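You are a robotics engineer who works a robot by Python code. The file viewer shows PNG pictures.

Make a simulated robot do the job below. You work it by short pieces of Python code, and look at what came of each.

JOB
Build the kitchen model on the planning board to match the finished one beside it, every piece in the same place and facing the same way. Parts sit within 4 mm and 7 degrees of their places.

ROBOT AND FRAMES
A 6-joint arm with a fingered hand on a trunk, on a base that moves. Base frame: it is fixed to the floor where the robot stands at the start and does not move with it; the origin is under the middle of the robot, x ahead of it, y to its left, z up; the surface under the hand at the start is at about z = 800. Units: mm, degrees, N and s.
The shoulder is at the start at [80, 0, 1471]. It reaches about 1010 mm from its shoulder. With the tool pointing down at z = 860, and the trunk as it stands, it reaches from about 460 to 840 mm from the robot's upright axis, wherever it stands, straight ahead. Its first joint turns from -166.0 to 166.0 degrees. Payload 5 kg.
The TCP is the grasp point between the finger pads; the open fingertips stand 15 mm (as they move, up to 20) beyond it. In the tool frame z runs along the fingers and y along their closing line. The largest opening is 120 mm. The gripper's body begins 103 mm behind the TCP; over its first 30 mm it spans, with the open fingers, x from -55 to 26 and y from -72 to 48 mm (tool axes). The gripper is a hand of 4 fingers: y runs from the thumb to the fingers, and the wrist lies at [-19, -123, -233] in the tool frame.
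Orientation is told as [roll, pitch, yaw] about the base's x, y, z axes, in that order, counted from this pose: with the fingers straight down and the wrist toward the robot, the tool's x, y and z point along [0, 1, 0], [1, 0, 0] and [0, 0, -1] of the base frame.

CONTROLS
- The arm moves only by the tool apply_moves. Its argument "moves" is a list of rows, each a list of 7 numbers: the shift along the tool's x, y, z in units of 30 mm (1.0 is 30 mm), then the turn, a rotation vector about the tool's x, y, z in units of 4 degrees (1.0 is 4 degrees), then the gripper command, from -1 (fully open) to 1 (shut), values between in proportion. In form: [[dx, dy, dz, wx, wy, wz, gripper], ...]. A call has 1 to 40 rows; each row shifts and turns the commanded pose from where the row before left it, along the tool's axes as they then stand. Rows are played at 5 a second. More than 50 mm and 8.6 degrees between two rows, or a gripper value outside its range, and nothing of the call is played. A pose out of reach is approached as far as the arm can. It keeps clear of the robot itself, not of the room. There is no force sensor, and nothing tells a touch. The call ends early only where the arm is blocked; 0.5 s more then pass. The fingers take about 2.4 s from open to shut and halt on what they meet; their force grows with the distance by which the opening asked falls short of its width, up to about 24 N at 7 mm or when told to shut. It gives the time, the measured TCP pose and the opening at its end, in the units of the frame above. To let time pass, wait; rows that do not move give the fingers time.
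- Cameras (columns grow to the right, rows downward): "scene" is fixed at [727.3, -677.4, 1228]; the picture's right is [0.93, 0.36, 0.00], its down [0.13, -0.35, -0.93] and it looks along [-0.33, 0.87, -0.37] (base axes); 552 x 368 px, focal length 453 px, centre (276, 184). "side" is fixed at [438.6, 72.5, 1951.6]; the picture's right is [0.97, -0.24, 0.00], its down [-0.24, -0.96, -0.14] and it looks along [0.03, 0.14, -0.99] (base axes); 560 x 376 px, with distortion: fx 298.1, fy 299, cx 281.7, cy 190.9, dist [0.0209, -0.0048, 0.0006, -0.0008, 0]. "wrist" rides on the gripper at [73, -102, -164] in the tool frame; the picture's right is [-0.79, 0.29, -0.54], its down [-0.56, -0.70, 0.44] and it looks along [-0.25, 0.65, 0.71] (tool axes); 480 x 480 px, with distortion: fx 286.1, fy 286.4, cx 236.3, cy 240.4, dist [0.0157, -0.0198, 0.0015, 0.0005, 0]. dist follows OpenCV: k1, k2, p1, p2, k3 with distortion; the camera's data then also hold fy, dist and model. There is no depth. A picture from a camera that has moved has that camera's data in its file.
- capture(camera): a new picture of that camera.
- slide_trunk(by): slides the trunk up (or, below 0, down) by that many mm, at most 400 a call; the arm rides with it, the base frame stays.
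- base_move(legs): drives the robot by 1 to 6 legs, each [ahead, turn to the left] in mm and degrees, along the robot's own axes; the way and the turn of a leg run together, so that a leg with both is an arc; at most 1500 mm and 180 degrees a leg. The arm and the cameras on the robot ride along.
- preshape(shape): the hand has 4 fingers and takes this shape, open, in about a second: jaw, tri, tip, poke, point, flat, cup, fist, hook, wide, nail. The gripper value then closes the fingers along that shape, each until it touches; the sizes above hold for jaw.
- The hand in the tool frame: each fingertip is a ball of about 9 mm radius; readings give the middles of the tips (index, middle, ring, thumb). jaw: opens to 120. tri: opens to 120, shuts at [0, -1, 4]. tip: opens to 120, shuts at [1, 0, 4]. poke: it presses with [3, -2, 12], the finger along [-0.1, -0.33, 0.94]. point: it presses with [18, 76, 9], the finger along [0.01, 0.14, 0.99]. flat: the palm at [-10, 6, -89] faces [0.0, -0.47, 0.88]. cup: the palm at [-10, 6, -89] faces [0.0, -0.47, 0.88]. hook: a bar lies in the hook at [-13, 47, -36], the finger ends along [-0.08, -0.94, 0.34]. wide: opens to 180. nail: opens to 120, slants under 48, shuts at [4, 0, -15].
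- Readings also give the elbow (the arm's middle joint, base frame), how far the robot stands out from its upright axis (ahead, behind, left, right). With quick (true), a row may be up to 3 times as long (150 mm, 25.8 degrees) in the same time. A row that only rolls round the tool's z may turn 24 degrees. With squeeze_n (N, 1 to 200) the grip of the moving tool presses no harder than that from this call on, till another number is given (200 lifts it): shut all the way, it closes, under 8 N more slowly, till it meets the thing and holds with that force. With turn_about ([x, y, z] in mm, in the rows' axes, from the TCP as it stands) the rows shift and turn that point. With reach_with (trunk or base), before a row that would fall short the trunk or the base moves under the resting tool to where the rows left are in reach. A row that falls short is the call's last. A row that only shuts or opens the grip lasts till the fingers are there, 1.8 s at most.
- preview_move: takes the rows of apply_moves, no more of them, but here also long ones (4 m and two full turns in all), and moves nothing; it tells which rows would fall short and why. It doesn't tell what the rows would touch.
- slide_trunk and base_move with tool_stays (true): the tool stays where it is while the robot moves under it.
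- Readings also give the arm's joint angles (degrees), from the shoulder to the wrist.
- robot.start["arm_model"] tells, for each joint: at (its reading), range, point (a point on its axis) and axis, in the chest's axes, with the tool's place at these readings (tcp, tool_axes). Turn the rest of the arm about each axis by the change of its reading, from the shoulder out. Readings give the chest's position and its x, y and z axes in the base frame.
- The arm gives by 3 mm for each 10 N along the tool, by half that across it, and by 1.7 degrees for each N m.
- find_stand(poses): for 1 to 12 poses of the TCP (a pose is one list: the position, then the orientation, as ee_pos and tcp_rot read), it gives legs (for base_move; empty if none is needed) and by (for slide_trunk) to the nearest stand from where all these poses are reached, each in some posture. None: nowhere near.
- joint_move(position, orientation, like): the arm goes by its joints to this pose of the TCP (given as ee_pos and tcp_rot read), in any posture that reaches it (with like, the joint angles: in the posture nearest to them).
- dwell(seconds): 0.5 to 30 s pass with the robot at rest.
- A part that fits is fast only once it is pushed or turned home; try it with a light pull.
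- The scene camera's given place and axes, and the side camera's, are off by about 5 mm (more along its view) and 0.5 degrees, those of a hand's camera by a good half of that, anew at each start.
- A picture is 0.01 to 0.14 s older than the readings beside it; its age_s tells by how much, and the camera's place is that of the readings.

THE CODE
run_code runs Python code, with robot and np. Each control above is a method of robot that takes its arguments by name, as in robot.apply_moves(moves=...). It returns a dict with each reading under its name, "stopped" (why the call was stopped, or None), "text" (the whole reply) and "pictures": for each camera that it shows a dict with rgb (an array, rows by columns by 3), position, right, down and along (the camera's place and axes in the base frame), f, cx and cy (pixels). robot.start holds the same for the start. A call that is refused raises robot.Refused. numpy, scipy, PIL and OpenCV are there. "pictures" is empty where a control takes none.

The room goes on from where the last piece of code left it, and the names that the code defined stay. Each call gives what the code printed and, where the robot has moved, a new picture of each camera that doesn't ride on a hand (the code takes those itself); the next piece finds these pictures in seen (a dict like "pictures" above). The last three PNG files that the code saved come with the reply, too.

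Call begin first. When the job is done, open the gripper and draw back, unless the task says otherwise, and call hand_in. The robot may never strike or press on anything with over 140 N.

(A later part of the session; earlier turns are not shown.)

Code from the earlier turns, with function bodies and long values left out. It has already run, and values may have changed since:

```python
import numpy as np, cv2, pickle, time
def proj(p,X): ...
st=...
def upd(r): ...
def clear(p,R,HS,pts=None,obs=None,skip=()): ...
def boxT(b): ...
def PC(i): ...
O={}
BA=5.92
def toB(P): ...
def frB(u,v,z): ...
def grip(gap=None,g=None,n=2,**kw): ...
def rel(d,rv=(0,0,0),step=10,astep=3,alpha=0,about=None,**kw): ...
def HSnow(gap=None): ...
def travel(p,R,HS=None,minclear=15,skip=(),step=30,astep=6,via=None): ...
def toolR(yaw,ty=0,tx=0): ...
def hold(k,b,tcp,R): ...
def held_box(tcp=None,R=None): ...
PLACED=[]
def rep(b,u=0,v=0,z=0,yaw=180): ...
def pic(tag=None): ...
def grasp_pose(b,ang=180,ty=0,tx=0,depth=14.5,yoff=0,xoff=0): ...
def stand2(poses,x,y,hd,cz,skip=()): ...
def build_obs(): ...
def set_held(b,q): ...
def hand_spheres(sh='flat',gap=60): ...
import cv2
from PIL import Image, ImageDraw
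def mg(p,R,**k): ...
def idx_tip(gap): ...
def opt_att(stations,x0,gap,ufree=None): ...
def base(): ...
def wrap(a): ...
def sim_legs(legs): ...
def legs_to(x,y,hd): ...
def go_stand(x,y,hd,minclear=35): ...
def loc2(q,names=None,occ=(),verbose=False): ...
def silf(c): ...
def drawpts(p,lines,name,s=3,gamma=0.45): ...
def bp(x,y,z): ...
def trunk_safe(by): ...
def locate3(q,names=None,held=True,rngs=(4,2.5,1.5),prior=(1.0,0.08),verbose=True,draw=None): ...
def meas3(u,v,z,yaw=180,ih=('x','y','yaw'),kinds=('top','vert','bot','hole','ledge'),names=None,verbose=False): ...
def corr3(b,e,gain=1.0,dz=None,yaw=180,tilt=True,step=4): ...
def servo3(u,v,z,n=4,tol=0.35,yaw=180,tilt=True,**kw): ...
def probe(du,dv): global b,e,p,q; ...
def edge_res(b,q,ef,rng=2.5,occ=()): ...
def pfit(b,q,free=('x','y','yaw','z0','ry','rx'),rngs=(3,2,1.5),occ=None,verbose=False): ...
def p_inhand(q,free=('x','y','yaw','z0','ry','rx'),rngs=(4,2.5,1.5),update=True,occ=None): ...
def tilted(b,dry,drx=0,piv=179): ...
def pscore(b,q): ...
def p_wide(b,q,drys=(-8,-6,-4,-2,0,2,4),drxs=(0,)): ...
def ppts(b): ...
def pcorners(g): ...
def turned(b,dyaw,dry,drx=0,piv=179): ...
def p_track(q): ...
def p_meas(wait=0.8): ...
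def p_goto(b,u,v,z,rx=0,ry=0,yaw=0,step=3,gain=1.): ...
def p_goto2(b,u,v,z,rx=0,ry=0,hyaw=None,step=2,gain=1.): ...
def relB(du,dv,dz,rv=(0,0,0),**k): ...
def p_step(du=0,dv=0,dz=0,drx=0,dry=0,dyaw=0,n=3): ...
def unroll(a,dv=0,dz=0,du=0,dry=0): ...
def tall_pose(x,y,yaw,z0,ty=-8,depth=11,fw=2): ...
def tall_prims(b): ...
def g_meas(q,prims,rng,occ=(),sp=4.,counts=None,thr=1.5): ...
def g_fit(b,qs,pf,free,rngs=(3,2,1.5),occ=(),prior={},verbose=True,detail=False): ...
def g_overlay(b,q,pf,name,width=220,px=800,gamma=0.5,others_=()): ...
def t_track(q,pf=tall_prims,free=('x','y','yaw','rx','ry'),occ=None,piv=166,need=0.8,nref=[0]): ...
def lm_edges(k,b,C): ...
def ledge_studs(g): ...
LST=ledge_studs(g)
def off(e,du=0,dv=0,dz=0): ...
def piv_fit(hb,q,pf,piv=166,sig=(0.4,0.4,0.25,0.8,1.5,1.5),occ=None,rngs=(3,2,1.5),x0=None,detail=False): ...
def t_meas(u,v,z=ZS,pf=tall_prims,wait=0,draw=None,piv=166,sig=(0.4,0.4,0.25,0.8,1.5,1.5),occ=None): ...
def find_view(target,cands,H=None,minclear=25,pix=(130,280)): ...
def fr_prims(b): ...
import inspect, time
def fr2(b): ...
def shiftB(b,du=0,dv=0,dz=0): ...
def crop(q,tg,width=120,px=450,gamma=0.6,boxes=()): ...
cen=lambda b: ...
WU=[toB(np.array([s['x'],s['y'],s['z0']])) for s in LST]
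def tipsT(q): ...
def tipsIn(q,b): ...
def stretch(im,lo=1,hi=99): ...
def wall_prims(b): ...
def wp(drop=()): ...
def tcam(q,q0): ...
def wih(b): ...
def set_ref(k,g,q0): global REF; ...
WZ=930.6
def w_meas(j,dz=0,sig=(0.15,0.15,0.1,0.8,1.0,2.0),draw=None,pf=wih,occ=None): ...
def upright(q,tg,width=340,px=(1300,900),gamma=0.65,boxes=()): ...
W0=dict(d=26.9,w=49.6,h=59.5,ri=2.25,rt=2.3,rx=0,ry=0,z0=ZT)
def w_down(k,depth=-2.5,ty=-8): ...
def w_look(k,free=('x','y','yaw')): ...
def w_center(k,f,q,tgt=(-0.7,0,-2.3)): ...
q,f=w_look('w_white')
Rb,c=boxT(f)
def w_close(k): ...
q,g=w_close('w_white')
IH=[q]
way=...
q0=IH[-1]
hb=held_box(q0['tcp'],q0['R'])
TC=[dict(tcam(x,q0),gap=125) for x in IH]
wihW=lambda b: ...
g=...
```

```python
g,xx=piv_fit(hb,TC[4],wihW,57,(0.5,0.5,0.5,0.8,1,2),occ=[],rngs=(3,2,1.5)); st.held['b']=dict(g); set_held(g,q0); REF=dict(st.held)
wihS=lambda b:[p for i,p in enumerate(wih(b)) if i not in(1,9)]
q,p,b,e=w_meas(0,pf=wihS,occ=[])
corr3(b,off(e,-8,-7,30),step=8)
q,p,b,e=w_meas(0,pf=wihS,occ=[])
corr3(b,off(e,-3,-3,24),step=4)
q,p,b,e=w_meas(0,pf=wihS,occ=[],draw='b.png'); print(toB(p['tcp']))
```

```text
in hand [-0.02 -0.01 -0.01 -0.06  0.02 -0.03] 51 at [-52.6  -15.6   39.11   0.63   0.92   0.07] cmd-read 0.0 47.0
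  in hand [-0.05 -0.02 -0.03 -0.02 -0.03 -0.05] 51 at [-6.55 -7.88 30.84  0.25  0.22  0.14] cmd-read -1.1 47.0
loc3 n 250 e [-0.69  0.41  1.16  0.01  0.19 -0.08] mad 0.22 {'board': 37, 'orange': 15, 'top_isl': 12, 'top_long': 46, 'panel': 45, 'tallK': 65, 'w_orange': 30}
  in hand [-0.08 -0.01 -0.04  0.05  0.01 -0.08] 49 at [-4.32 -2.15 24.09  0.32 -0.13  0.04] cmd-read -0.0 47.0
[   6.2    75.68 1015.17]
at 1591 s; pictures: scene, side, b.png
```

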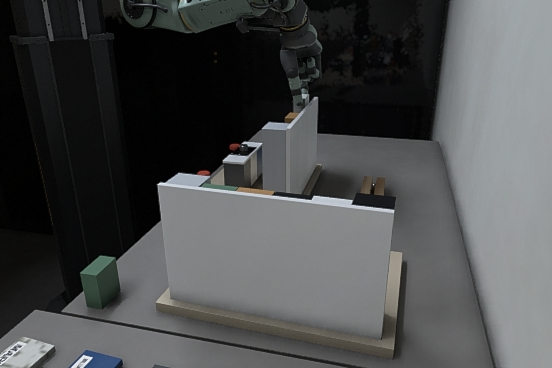

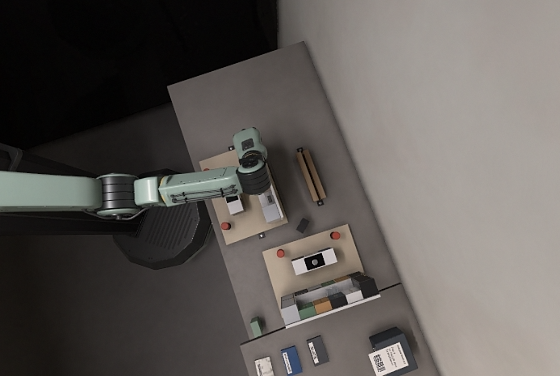

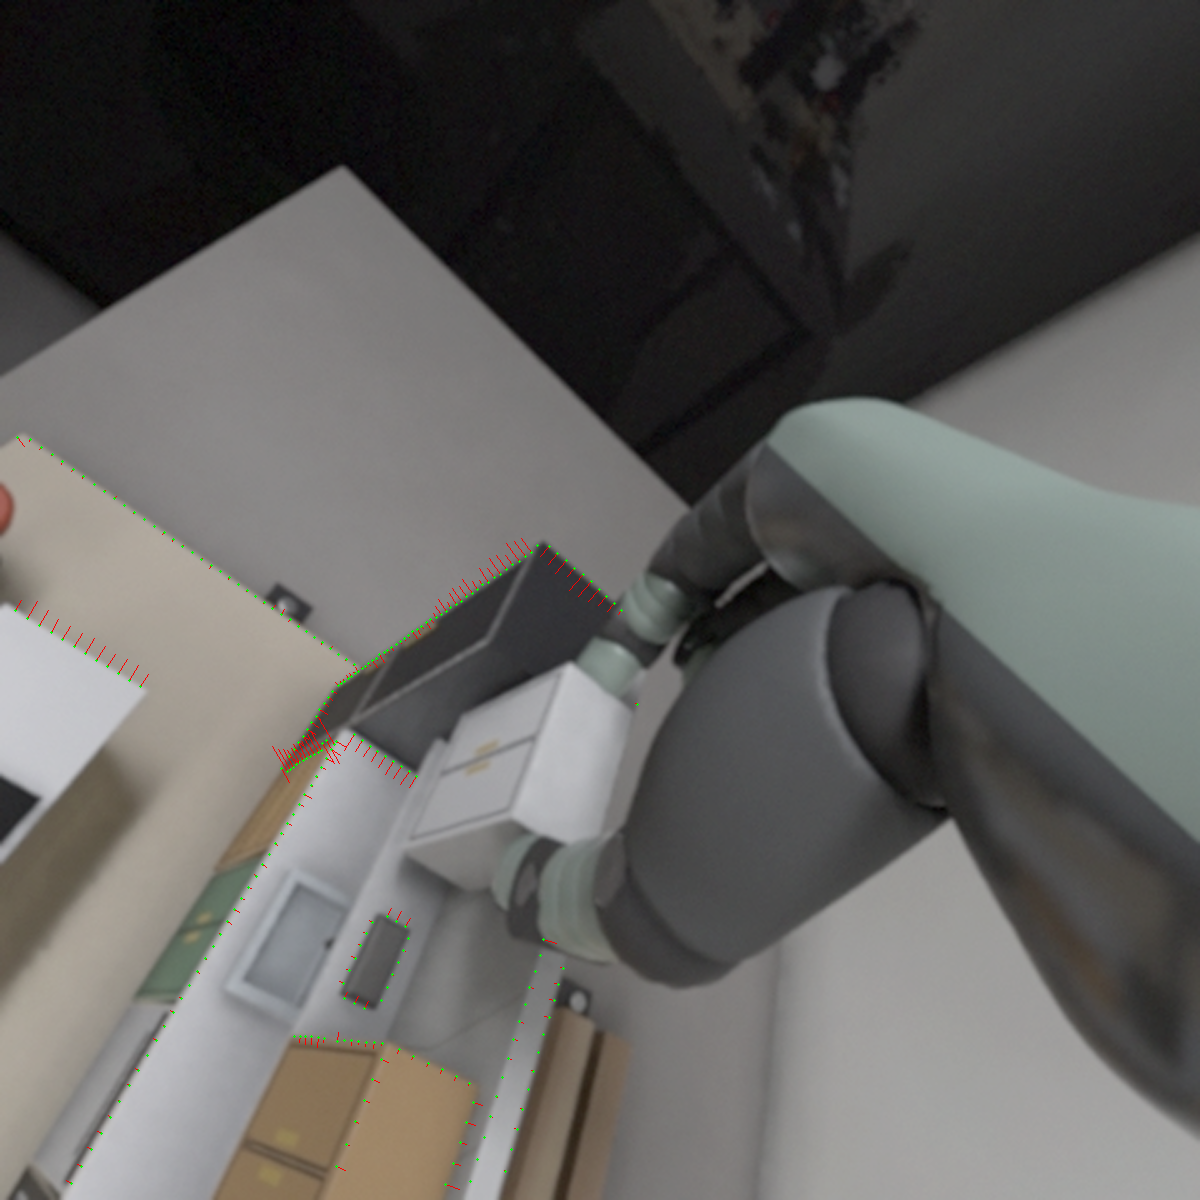

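```python
relB(2.5,1.2,-5.5,step=2); q,p,b,e=w_meas(0,pf=wihS,occ=[]); print(toB(p['tcp']).round(1),toB(q['tcp']).round(1),toB(st.cp).round(1))
relB(0.7*(-0.3-e[0]),0.7*(0-e[1]),0.7*(18-e[2]),step=2); q,p,b,e=w_meas(0,pf=wihS,occ=[]); print(toB(p['tcp']).round(1),toB(q['tcp']).round(1),toB(st.cp).round(1))
Image.fromarray(crop(p,cen(b),width=170,px=900,boxes=[b,LST[1]])).save('a.png')
```

```text
in hand [-0.04 -0.05 -0.05  0.04 -0.06 -0.01] 51 at [-1.9  -0.04 18.56  0.35 -0.27  0.15] cmd-read -0.5 47.0
[   8.5   77.7 1009.6] [   9.1   77.5 1009. ] [  10.5   75.7 1008.5]
  in hand [-0.61 -0.14 -0.14 -1.14 -0.28 -0.4 ] 50 at [-1.9   0.4  18.47 -0.86 -0.5  -0.27] cmd-read -1.0 47.2
[   9.5   77.9 1009.6] [  10.1   77.  1009.1] [  11.7   75.8 1008.1]
at 1594 s; pictures: scene, side, a.png
```

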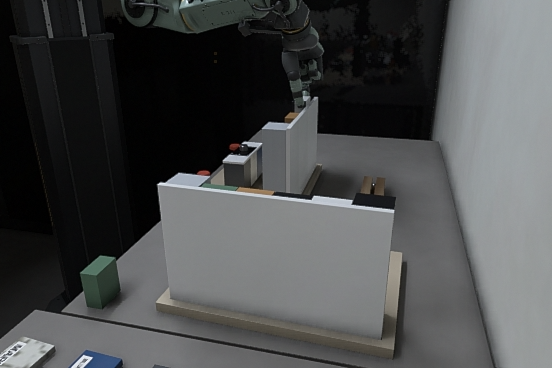

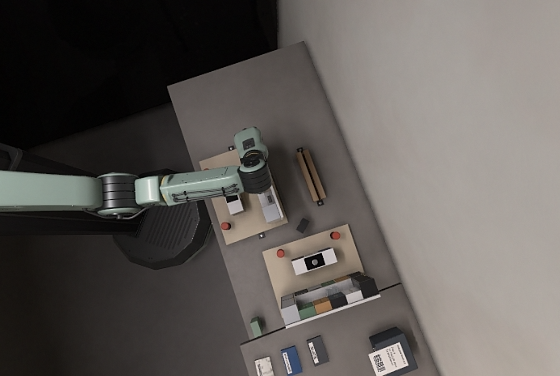

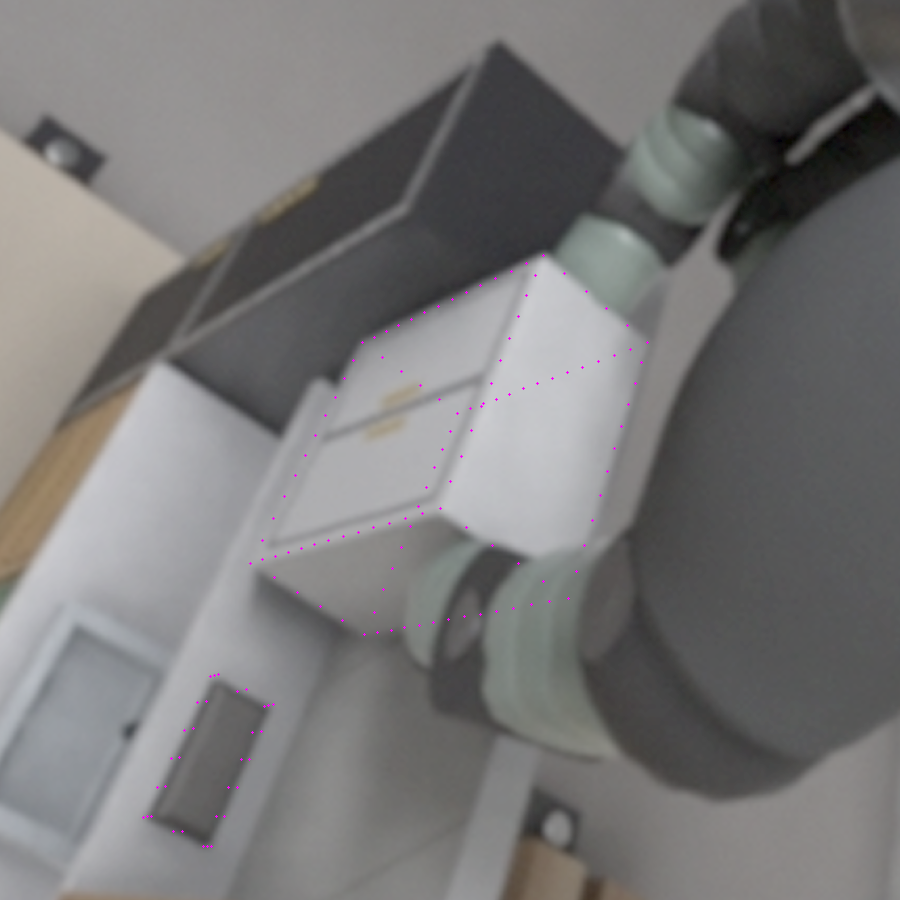

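```python
for i in range(2):
    relB(0.9,-0.2*e[1],0,step=2); q,p,b,e=w_meas(0,pf=wihS,occ=[],sig=(0.4,0.2,0.1,1.0,1.0,2.0)); print(toB(p['tcp']).round(1),toB(q['tcp']).round(1),toB(st.cp).round(1),np.round(q['tips'],1)[[0,3]].tolist())
    if e[0]>-0.4: break
Image.fromarray(crop(p,cen(b),width=170,px=900,boxes=[b,LST[1]])).save('a.png')
```

```text
in hand [-0.65 -0.18 -0.06 -1.03 -0.26 -0.41] 48 at [-1.29 -0.02 18.15 -1.11 -0.44  0.08] cmd-read -1.1 47.2
[   9.7   77.6 1009.3] [  11.2   76.  1009.2] [  12.6   75.7 1008.1] [[-0.3, 30.8, 4.6], [0.5, -33.1, 2.6]]
  in hand [-0.17 -0.05 -0.05  0.24 -0.09 -0.05] 50 at [-0.1  -0.14 18.    0.24 -0.54  0.61] cmd-read -0.8 47.2
[   9.9   77.3 1009.1] [  11.4   76.  1008.9] [  13.5   75.7 1008.1] [[-0.8, 32.0, 3.9], [0.6, -33.1, 2.5]]
at 1596 s; pictures: scene, side, a.png
```

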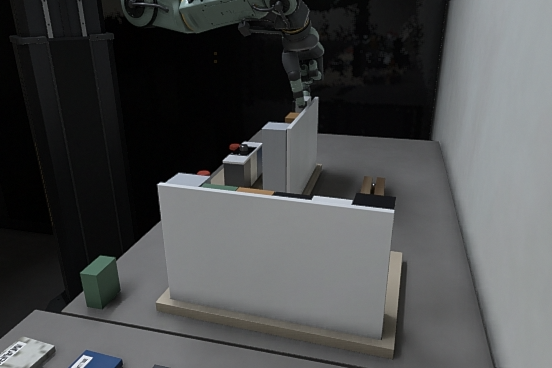

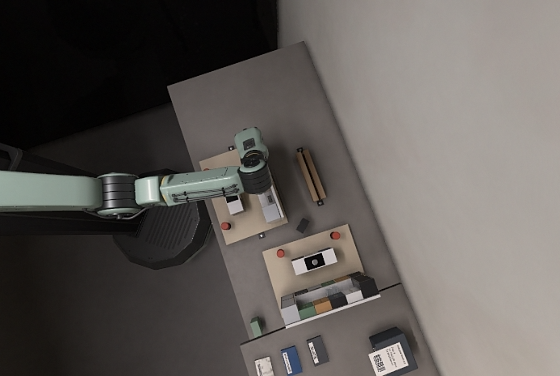

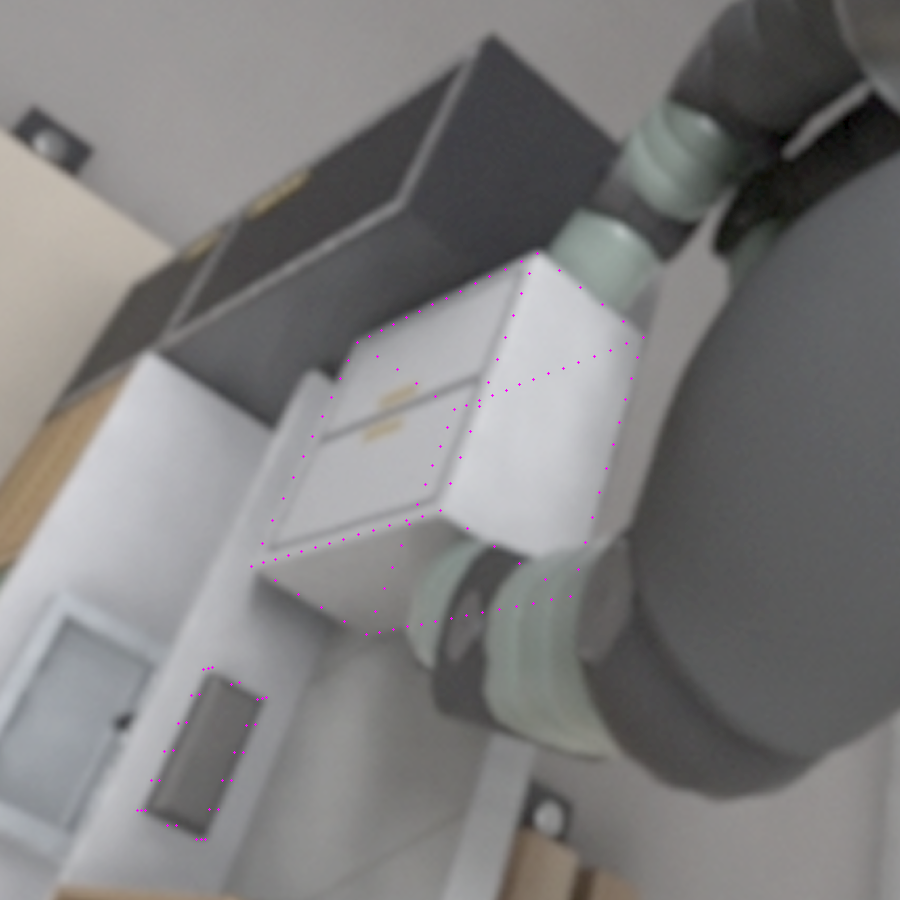

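```python
relB(0.8,0.2,0,step=2); q,p,b,e=w_meas(0,pf=wihS,occ=[],sig=(0.4,0.2,0.1,1.0,1.0,2.0)); print(toB(p['tcp']).round(1),toB(q['tcp']).round(1),toB(st.cp).round(1))
upd(robot.dwell(seconds=1.0)); q,p,b,e=w_meas(0,pf=wihS,occ=[],sig=(0.4,0.2,0.1,1.0,1.0,2.0))
```

```text
in hand [-0.15 -0.08 -0.05  0.33 -0.12 -0.14] 49 at [ 0.59  0.48 17.31  0.41 -0.77  0.75] cmd-read -1.3 47.2
[  10.4   77.7 1008.4] [  12.7   77.2 1009.3] [  14.3   75.9 1008.1]
  in hand [-0.14 -0.09 -0.06  0.3  -0.14 -0.12] 47 at [ 0.61  0.48 17.35  0.36 -0.78  0.78] cmd-read -1.3 47.2
at 1598 s; pictures: scene, side
```

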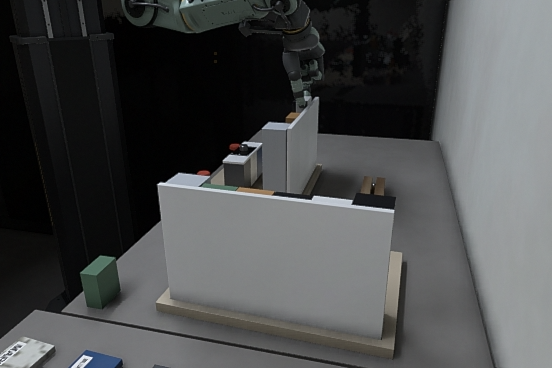

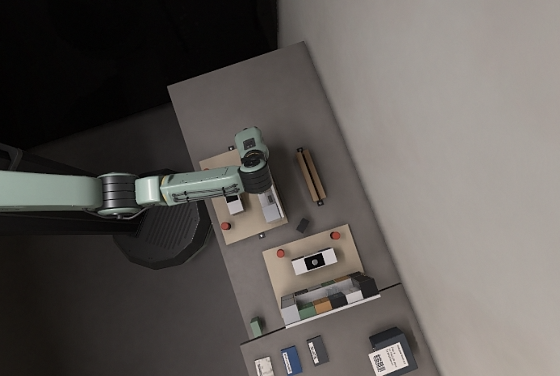

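```python
def scene_strip():
    im=np.mean([robot.capture(camera='scene')['pictures']['scene']['rgb'].astype(float) for _ in range(2)],0); L=((im/255)**2.2).mean(2); return L
def panel_x(L):
    out=[]
    for r0,r1,c0,c1 in ((100,110,313,324),(115,128,313,324)):
        pr=L[r0:r1,c0:c1].mean(0); pr=(pr-pr[-2:].mean()); out.append(c0+pr.sum()/pr[:2].mean())
    pr=L[135:185,281:294].mean(0); out.append(pr.min()/pr.max()); return np.round(out,2)
La=scene_strip(); print(panel_x(La))
relB(-0.9,-0.1,0,step=2); q,p,b,e=w_meas(0,pf=wihS,occ=[],sig=(0.4,0.2,0.1,1.0,1.0,2.0)); Lb=scene_strip(); print(panel_x(Lb))
Image.fromarray(np.hstack([cv2.resize((255*L[85:200,255:335]**(1/2.2)).clip(0,255).astype(np.uint8),None,fx=7,fy=7,interpolation=cv2.INTER_CUBIC) for L in (La,Lb)])).save('a.png')
```

```text
[318.96 318.35   0.12]
  in hand [-0.03 -0.1  -0.05 -0.72 -0.32 -0.07] 50 at [ 0.84  0.86 16.31 -0.63 -1.11  0.89] cmd-read -1.2 47.2
[319.62 318.48   0.08]
at 1599 s; pictures: scene, side, a.png
```

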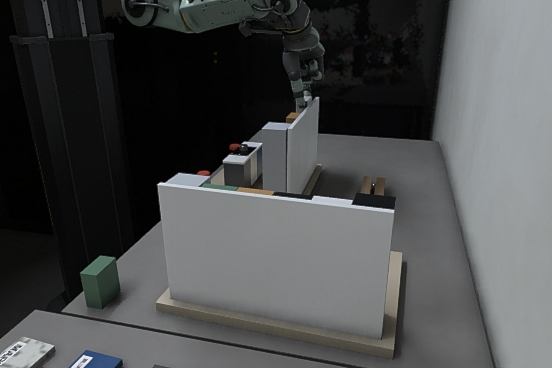

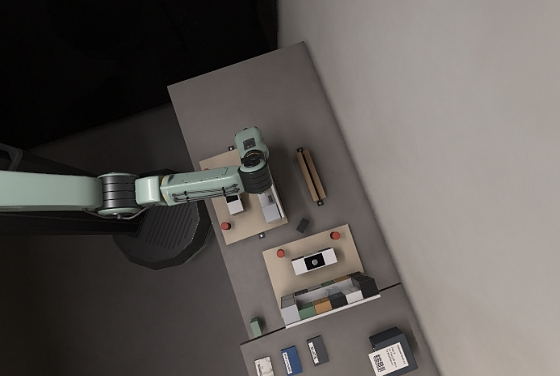

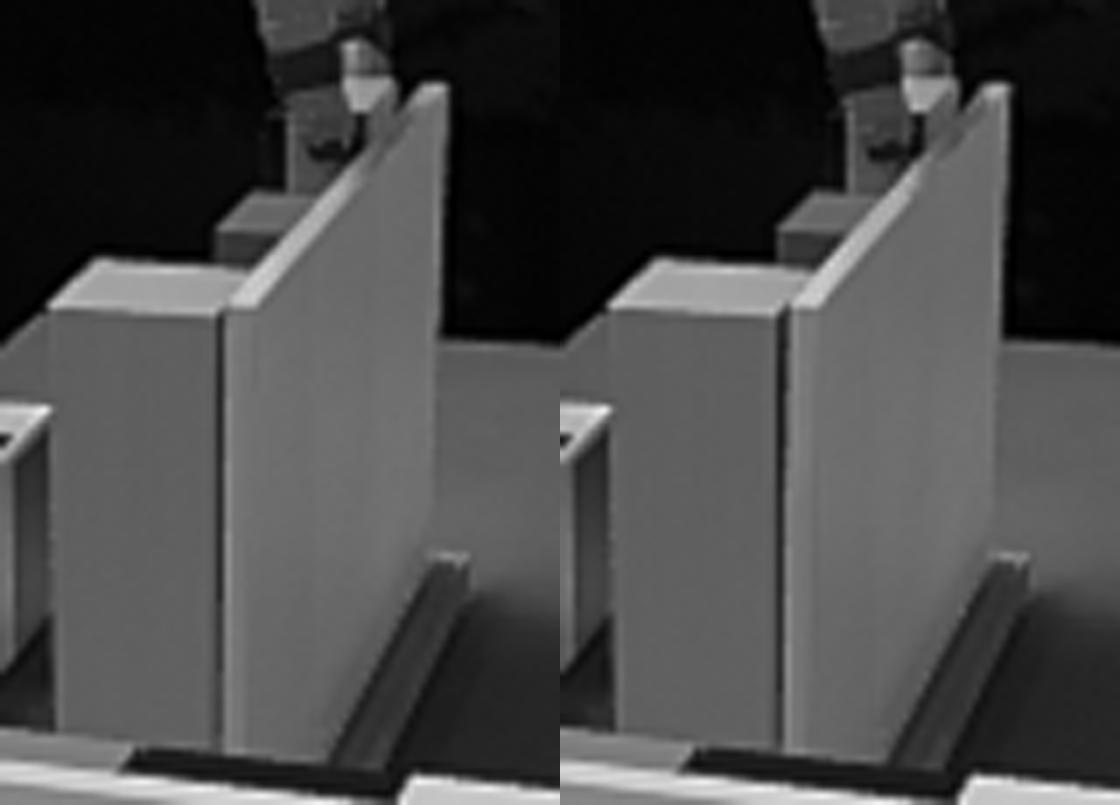

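```python
print(toB(p['tcp']).round(1),toB(q['tcp']).round(1),toB(st.cp).round(1))
relB(-2.2,-0.3,0.5,step=2); q,p,b,e=w_meas(0,pf=wihS,occ=[],sig=(0.4,0.2,0.1,1.0,1.0,2.0)); Lc=scene_strip(); print(panel_x(Lc)); print(toB(p['tcp']).round(1),toB(q['tcp']).round(1),toB(st.cp).round(1))
Image.fromarray(np.hstack([cv2.resize((255*L[85:200,255:335]**(1/2.2)).clip(0,255).astype(np.uint8),None,fx=7,fy=7,interpolation=cv2.INTER_CUBIC) for L in (Lb,Lc)])).save('a.png')
```

```text
[  10.4   77.8 1007.4] [  12.7   77.2 1009.2] [  13.4   75.8 1008.1]
  in hand [-0.08 -0.05 -0.04 -0.65 -0.44 -0.14] 49 at [-0.24 -0.17 18.56 -0.81 -0.51  0.13] cmd-read -0.3 46.8
[318.31 317.55   0.48]
[  10.2   77.3 1009.6] [  11.6   76.1 1008.9] [  11.2   75.5 1008.6]
at 1600 s; pictures: scene, side, a.png
```

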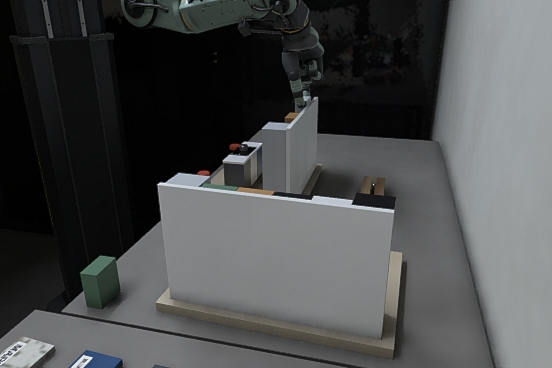

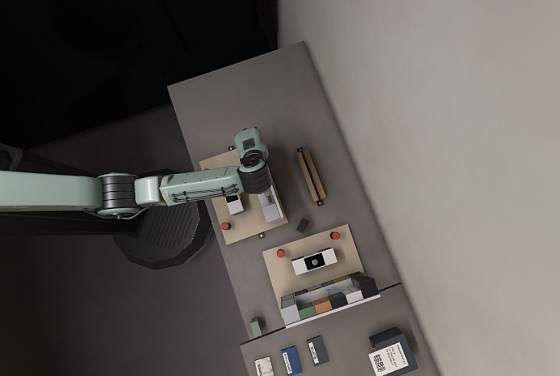

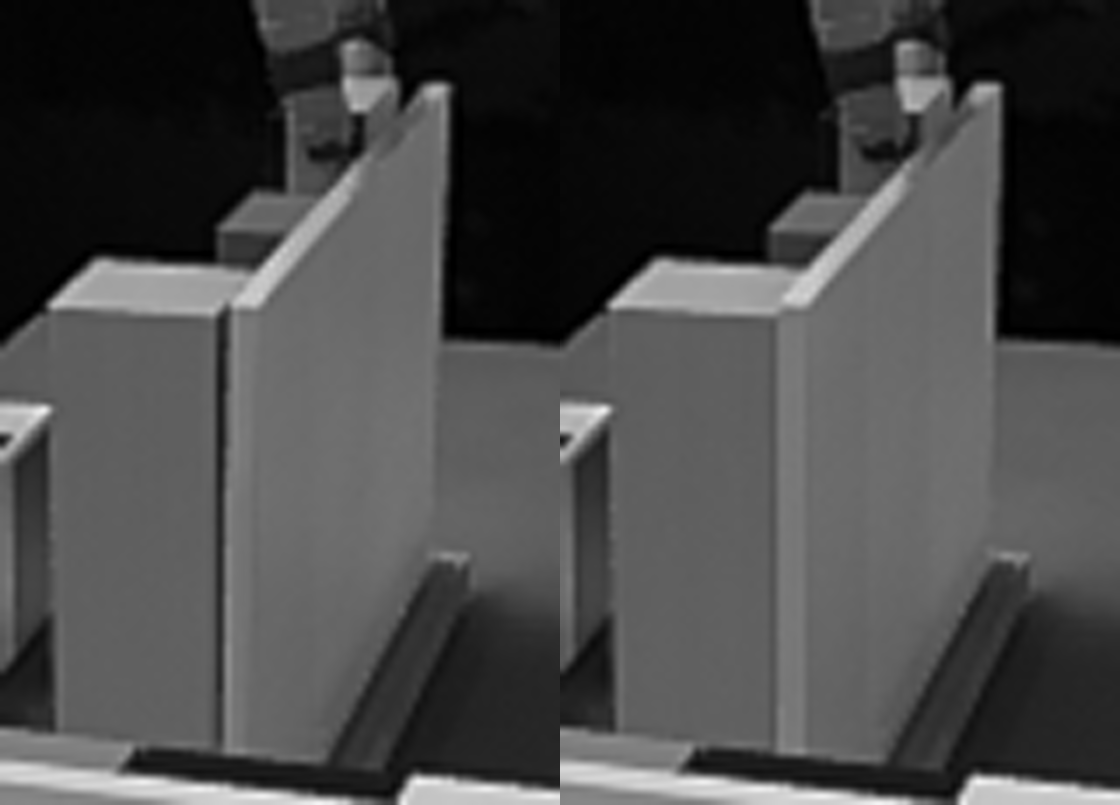

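```python
grip(52.5,n=3); q=pic(); print(panel_x(scene_strip()))
st.held=None; P_=frB(WU[0][0],WU[0][1],WZ); O['w_white']=dict(b,x=P_[0],y=P_[1],z0=WZ,yaw=BA+180,rx=0,ry=0)
p=locate3(q); g=g_fit(O['w_white'],[dict(p,gap=125)],lambda b:[x for i,x in enumerate(wih(b)) if i in(0,2,3,5,6,7)],('x','y','yaw','z0','ry','rx'),prior={'rx':2},rngs=(4,2.5,1.5),detail=True); print(rep(g,WU[0][0],WU[0][1],WZ))
Image.fromarray(crop(p,cen(O['w_white']),width=170,px=900,boxes=[O['w_white'],LST[1]])).save('a.png')
```

```text
[317.94 317.53   0.44]
loc3 n 263 e [-1.47  1.03  0.87 -0.11  0.05 -0.02] mad 0.22 {'board': 36, 'orange': 12, 'top_isl': 11, 'top_long': 45, 'panel': 63, 'tallK': 66, 'w_orange': 30}
{'x': 410.76, 'y': 348.23, 'yaw': 187.26, 'z0': 929.94, 'ry': 0.78, 'rx': -0.67} n [46] good 46 mad 0.06
    {0: (10, 0.04), 1: (8, 0.02), 2: (11, -0.06), 3: (9, -0.04), 4: (5, -0.04), 5: (3, 0.27)}
[ 0.79  1.58 -0.66  1.34 -0.67  0.78]
at 1602 s; pictures: scene, side, a.png
```

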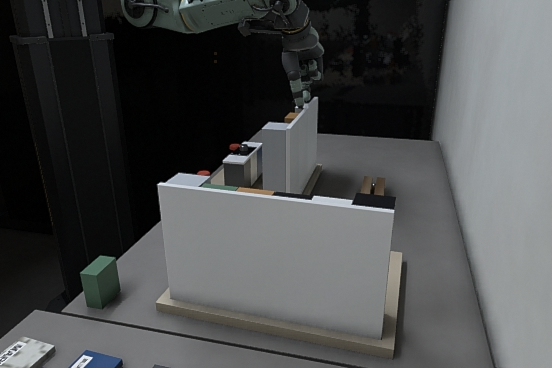

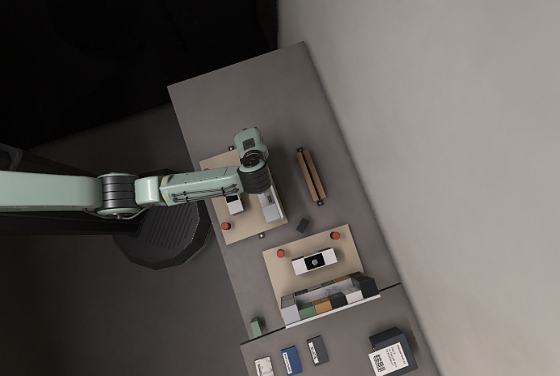

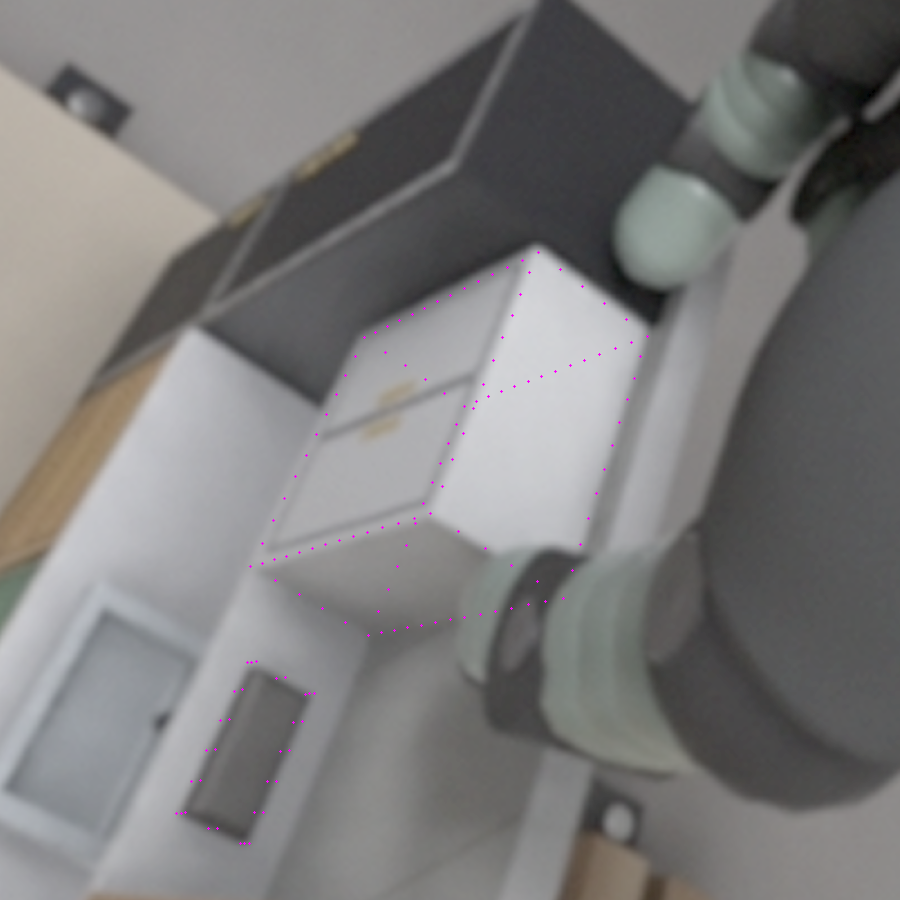

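```python
O['w_white']=dict(O['w_white'],**{k:v for k,v in shiftB(O['w_white'],0,0.4,0).items() if k in('x','y')}); PLACED.append('w_white'); build_obs()
relB(-1,0,8,step=4); relB(-15,0,25,step=10); grip(66)
for k in ('w_dark','w_green'): O[k].update(W0)
print(base(), st.__dict__.keys() if hasattr(st,'__dict__') else '')
def poses_for(k,ty=-8):
    pg,Rg=grasp_pose(O[k],ang=90,ty=ty,depth=-1.5); return [(pg,Rg),(pg+[0,0,100],Rg),(pg+[0,0,215],Rg)]
def place_poses(j): return [(frB(10,WU[j][1],z),toolR(96,-8,0)) for z in (1007,1062)]
t0=time.time(); res=[]
PD=poses_for('w_dark')
for x in (-280,-230,-180,-130,-80):
    for y in (100,170,240,310):
        for hd in (-50,-32,-15):
            if min(np.hypot(x-270,y+240),np.hypot(x-232,y+298))<375: continue
            r=stand2(PD,x,y,hd,1552,skip=('w_dark',))
            if r is None or r[0]<4: continue
            r2=stand2(place_poses(1),x,y,hd,1552)
            res.append((x,y,hd,np.round(r,0).tolist(),None if r2 is None else np.round(r2,0).tolist()))
print(time.time()-t0)
for r in res: print(r)
```

```text
[-232.6  326.5  -31.8] dict_keys(['g', 'r', 'pics', 'p', 'R', 'q', 'chest', 'head', 'shape', 'held', 'cp', 'cR'])
17.424020767211914
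(-230, 100, -32, [13.0, 78.0], [20.0, 190.0])
(-230, 100, -15, [19.0, 78.0], [18.0, 190.0])
(-180, 100, -50, [33.0, 78.0], [19.0, 189.0])
(-180, 100, -32, [31.0, 78.0], [17.0, 187.0])
(-180, 100, -15, [29.0, 78.0], [15.0, 185.0])
(-180, 170, -50, [30.0, 78.0], [14.0, 188.0])
(-180, 170, -32, [29.0, 78.0], [12.0, 186.0])
(-180, 170, -15, [27.0, 78.0], [10.0, 185.0])
(-180, 240, -50, [20.0, 78.0], [10.0, 187.0])
(-180, 240, -32, [26.0, 78.0], [8.0, 186.0])
(-180, 240, -15, [26.0, 78.0], [6.0, 185.0])
(-130, 100, -50, [28.0, 78.0], [17.0, 184.0])
(-130, 100, -32, [27.0, 78.0], [15.0, 182.0])
(-130, 100, -15, [25.0, 78.0], [13.0, 181.0])
(-130, 170, -50, [26.0, 78.0], [12.0, 183.0])
(-130, 170, -32, [24.0, 78.0], [10.0, 182.0])
(-130, 170, -15, [23.0, 78.0], [8.0, 181.0])
(-130, 240, -50, [25.0, 78.0], [7.0, 183.0])
(-130, 240, -32, [23.0, 78.0], [5.0, 182.0])
(-130, 240, -15, [22.0, 78.0], [3.0, 181.0])
(-130, 310, -50, [24.0, 78.0], [2.0, 184.0])
(-130, 310, -32, [22.0, 78.0], [0.0, 183.0])
(-130, 310, -15, [21.0, 78.0], [-2.0, 183.0])
(-80, 100, -50, [25.0, 78.0], [15.0, 180.0])
(-80, 100, -32, [24.0, 78.0], [13.0, 178.0])
(-80, 100, -15, [22.0, 78.0], [11.0, 178.0])
(-80, 170, -50, [23.0, 78.0], [10.0, 179.0])
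(-80, 170, -32, [21.0, 78.0], [8.0, 178.0])
(-80, 170, -15, [20.0, 78.0], [6.0, 177.0])
(-80, 240, -50, [21.0, 78.0], [4.0, 179.0])
(-80, 240, -32, [19.0, 78.0], [2.0, 178.0])
(-80, 240, -15, [18.0, 78.0], [0.0, 178.0])
(-80, 310, -50, [19.0, 78.0], [-1.0, 180.0])
(-80, 310, -32, [17.0, 78.0], [-3.0, 180.0])
(-80, 310, -15, [16.0, 78.0], [-5.0, 180.0])
at 1605 s; pictures: scene, side
```

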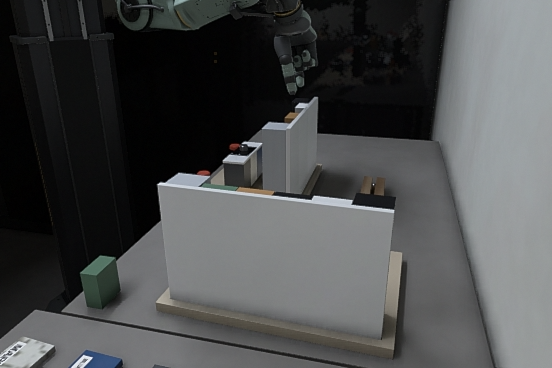

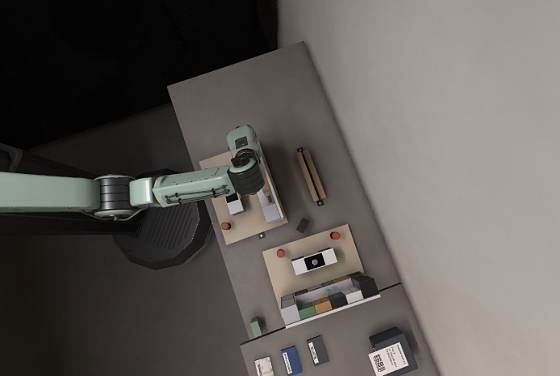

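```python
t0=time.time(); res=[]
PG=poses_for('w_green')
for x in (-420,-360,-300,-240):
    for y in (-320,-240,-160,-80,0,80):
        for hd in (-50,-32,0):
            if min(np.hypot(x-270,y+240),np.hypot(x-232,y+298))<375: continue
            r=stand2(PG,x,y,hd,1552,skip=('w_green',))
            if r is None or r[0]<4: continue
            r2=stand2(place_poses(3),x,y,hd,1552)
            res.append((x,y,hd,np.round(r,0).tolist(),None if r2 is None else np.round(r2,0).tolist()))
print(time.time()-t0)
for r in res: print(r)
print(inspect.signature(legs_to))
```

```text
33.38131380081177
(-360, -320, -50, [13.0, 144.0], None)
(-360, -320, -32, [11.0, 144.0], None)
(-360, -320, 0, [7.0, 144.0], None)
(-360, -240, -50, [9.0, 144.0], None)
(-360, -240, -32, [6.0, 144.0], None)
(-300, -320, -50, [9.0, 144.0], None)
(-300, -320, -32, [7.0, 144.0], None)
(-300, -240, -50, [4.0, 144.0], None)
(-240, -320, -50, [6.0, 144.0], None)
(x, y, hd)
at 1605 s; pictures: none, as the robot has not moved
```

```python
S=(-190,120,-35)
for ang in (180,90,270,0):
    for ty in (0,-15,-30):
        pg,Rg=grasp_pose(O['w_green'],ang=ang,ty=ty,depth=12)
        print(ang,ty,[stand2([(pg,Rg),(pg+[0,0,120],Rg)],*S,cz,skip=('w_green',)) for cz in (1552,1470)],clear(pg,Rg,hand_spheres('tip',60),skip=('w_green',)))
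for xy,fr in (((270,480),150),((300,500),140),((400,540),160)):
    bb=dict(O['w_green'],x=xy[0],y=xy[1],yaw=fr)
    print(xy,fr,[ (stand2([grasp_pose(bb,ang=a,ty=t,depth=d)],*S,1552),clear(*grasp_pose(bb,ang=a,ty=t,depth=d),hand_spheres('tip',66))) for a,t,d in((180,0,12),(90,-8,0))])
print(np.round(legs_to(*S),1))
```

```text
180 0 [(np.float64(22.897676810254055), np.float64(117.89500923031838)), (np.float64(20.5403993787003), np.float64(117.89500923031838))] (np.float64(33.60000000000008), 'table')
180 -15 [(np.float64(15.82107740970246), np.float64(121.1084089212638)), (np.float64(15.310878708688309), np.float64(121.1084089212638))] (np.float64(33.60000000000008), 'table')
180 -30 [(np.float64(9.270044087797892), np.float64(122.51939459016897)), (np.float64(9.02156134429318), np.float64(122.51939459016897))] (np.float64(33.60000000000008), 'table')
90 0 [None, (np.float64(-15.202875600286717), np.float64(116.87130848755686))] (np.float64(33.60000000000008), 'table')
90 -15 [(np.float64(-1.2145766600743855), np.float64(156.31677862292648)), (np.float64(-11.710469122556717), np.float64(156.32126467094295))] (np.float64(33.60000000000008), 'table')
90 -30 [(np.float64(2.3021055945762754), np.float64(182.0119760721151)), (np.float64(-6.849484694918232), np.float64(182.01477884744182))] (np.float64(33.60000000000008), 'table')
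270 0 [(np.float64(19.032388438448834), np.float64(115.82115604764883)), (np.float64(18.520710202557126), np.float64(115.82742010610434))] (np.float64(33.60000000000008), 'table')
270 -15 [(np.float64(21.39617502564107), np.float64(68.1302902167029)), (np.float64(11.24890128767467), np.float64(68.1302902167029))] (np.float64(26.27663951701242), 'rfr')
270 -30 [(np.float64(14.93464586148265), np.float64(20.071505360938016)), (np.float64(6.074967287207784), np.float64(20.071505360938016))] (np.float64(3.1813521045443096), 'rfr')
0 0 [(np.float64(-7.760218747461039), np.float64(25.78697708468482)), (np.float64(-19.70523745997079), np.float64(25.788129557868047))] (np.float64(-3.5670314068806164), 'rpan')
0 -15 [None, (np.float64(-22.46632594600075), np.float64(33.84783047830514))] (np.float64(5.6128533983591495), 'rpan')
0 -30 [None, None] (np.float64(33.60000000000008), 'table')
(270, 480) 150 [((np.float64(37.324662347181075), np.float64(127.31633224868352)), (np.float64(31.705523501997774), 'board')), ((np.float64(24.908401009019812), np.float64(146.54690045652737)), (np.float64(35.967151667427), 'board'))]
(300, 500) 140 [((np.float64(-0.061180851890721755), np.float64(118.68291333762818)), (np.float64(33.60000000000008), 'table')), ((np.float64(30.2774709794874), np.float64(132.17603604818294)), (np.float64(45.60000000000008), 'table'))]
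(400, 540) 160 [(None, (np.float64(33.60000000000008), 'table')), ((np.float64(11.811472940711816), np.float64(48.67938559533812)), (np.float64(23.362902324427424), 'tallK'))]
[[  0.  -46.5]
 [210.8   0. ]
 [  0.   43.3]]
at 1605 s; pictures: none, as the robot has not moved
```

```python
P_,R_=frB(-110,0,1130),toolR(10,0,0); print(mg(P_,R_))
travel(P_,R_,minclear=15,via=[(frB(-60,50,1060),toolR(60,-4,0))])
go_stand(*S,minclear=60); print(base(),st.chest)
```

```text
15.520788157709504
[[0.0, -46.5], [210.8, 0.0], [0.0, 43.3]] ((np.float64(136.63840593196687), 'rfr'), np.float64(584.1232746604093), (array([-190.,  120.]), np.float64(-34.999999999999986)))
t 1612.7 p [76.6, -104.8, 1129.9] rot [0.1, -0.3, -36.8] gap 62.9 q [-20.0, 5.9, 0.0, 128.9, 13.4, -99.4, -15.6] base [-229.0, 331.3, -78.6] chestz 1551.9
t 1615.8 p [115.9, -314.9, 1131.5] rot [0.1, -0.2, -37.1] gap 62.9 q [-20.0, 5.9, 0.0, 128.9, 13.4, -99.4, -15.6] base [-189.6, 122.3, -79.0] chestz 1552.5
t 1620.1 p [330.7, 8.2, 1129.4] rot [0.1, -0.1, 5.7] gap 62.9 q [-19.9, 5.8, 0.0, 128.9, 13.4, -99.3, -15.7] base [-190.8, 119.3, -36.1] chestz 1552.5
[-190.8  119.3  -36.1] [-189.6  122.8 1552.5]
at 1620 s; pictures: scene, side
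```

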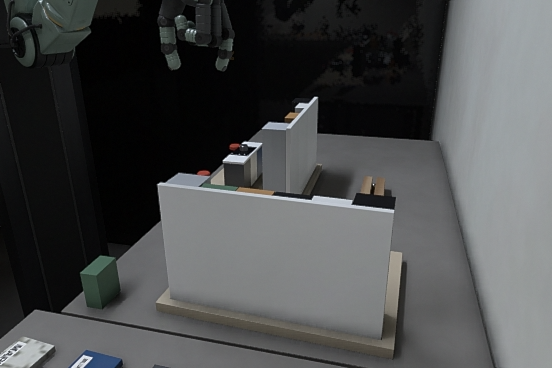

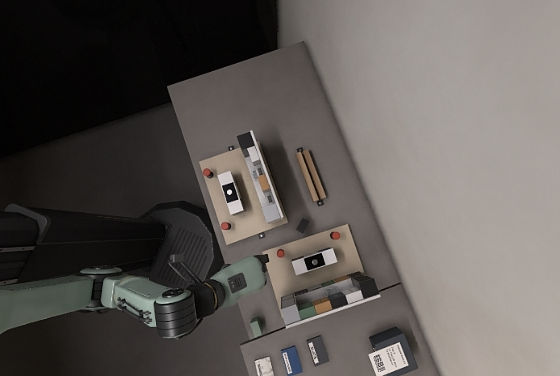

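```python
tg=np.array([533,-170,970.]); c=[]
for i in range(len(st.pics)):
    try: x=PC(i)
    except Exception: continue
    d=tg-x['position']; 
    if d@x['along']<50: continue
    uv=np.ravel(proj(x,tg))
    if 40<uv[0]<260 and 40<uv[1]<440 and d[1]<-50: c.append((i,round(float(np.linalg.norm(d))),round(float(np.degrees(np.arcsin(-d[2]/np.linalg.norm(d))))),round(float(np.degrees(np.arctan2(d[1],d[0])))),uv.round().tolist()))
c.sort(key=lambda t:t[1]); print(c[:14])
Image.fromarray(np.vstack([np.hstack([upright(PC(c[i+j][0]),[533,-170,930],width=380,px=(900,620)) for j in (0,1)]) for i in (0,2)])).save('a.png')
```

```text
[(35, 253, 21, -107, [249.0, 329.0]), (6, 342, 24, -71, [180.0, 156.0]), (20, 450, 8, -26, [159.0, 78.0])]
Traceback (most recent call last):
  File "code282", line 10, in <module>
    Image.fromarray(np.vstack([np.hstack([upright(PC(c[i+j][0]),[533,-170,930],width=380,px=(900,620)) for j in (0,1)]) for i in (0,2)])).save('a.png')
                                                     ~^^^^^
IndexError: list index out of range
at 1620 s; pictures: none, as the robot has not moved
```

```python
def search_views(tg,yaws,xs,ys,zs,txs=(0,20,35),tys=(0,20,-20),minclear=30,maxd=330):
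    cands=[]
    for yw in yaws:
        for tx in txs:
            for ty in tys:
                R_=toolR(yw,ty,tx)
                for x in xs:
                    for y in ys:
                        for z in zs:
                            P_=np.array([x,y,z],float); cam=P_+R_@np.array([73,-102,-164.])
                            if np.linalg.norm(cam-tg)<maxd: cands.append((P_,R_))
    return find_view(np.array(tg,float),cands,minclear=minclear)
t0=time.time()
outA=search_views([470,-175,985],(-70,-50,-30),(420,480,540),(-160,-100,-40),(1010,1060),txs=(0,20,35,-20,-35))
print(time.time()-t0,len(outA))
for o in outA[:8]: print(o[:5],o[5],(o[5]+o[6]@np.array([73,-102,-164.])).round())
```

```text
3.2937119007110596 66
(15, 281, 31, 31, [193.0, 251.0]) [ 420. -100. 1010.] [ 448.   99. 1056.]
(21, 285, 31, 25, [194.0, 262.0]) [ 420. -100. 1010.] [ 428.   92. 1086.]
(23, 309, 70, 20, [171.0, 299.0]) [ 420. -100. 1060.] [ 378.   97. 1106.]
(24, 297, 72, 28, [195.0, 355.0]) [ 480. -100. 1060.] [ 438.   97. 1106.]
(24, 298, 77, 30, [152.0, 278.0]) [ 420. -100. 1060.] [ 448.   99. 1106.]
(24, 300, 81, 32, [183.0, 330.0]) [ 480. -100. 1060.] [ 508.   99. 1106.]
(23, 313, 62, 12, [187.0, 325.0]) [ 420. -100. 1060.] [ 313.   71. 1106.]
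(27, 269, 33, 13, [150.0, 304.0]) [ 420. -160. 1060.] [ 313.   11. 1106.]
at 1620 s; pictures: none, as the robot has not moved
```

```python
RV=[]
for i in (4,5,0):
    travel(outA[i][5],outA[i][6],minclear=25); RV.append(pic())
Image.fromarray(upright(RV[2],[500,-165,920],width=380,px=(1400,950))).save('a.png')
Image.fromarray(upright(RV[1],[520,-165,920],width=380,px=(1400,950))).save('b.png')
```

```text
at 1627 s; pictures: scene, side, a.png, b.png
```

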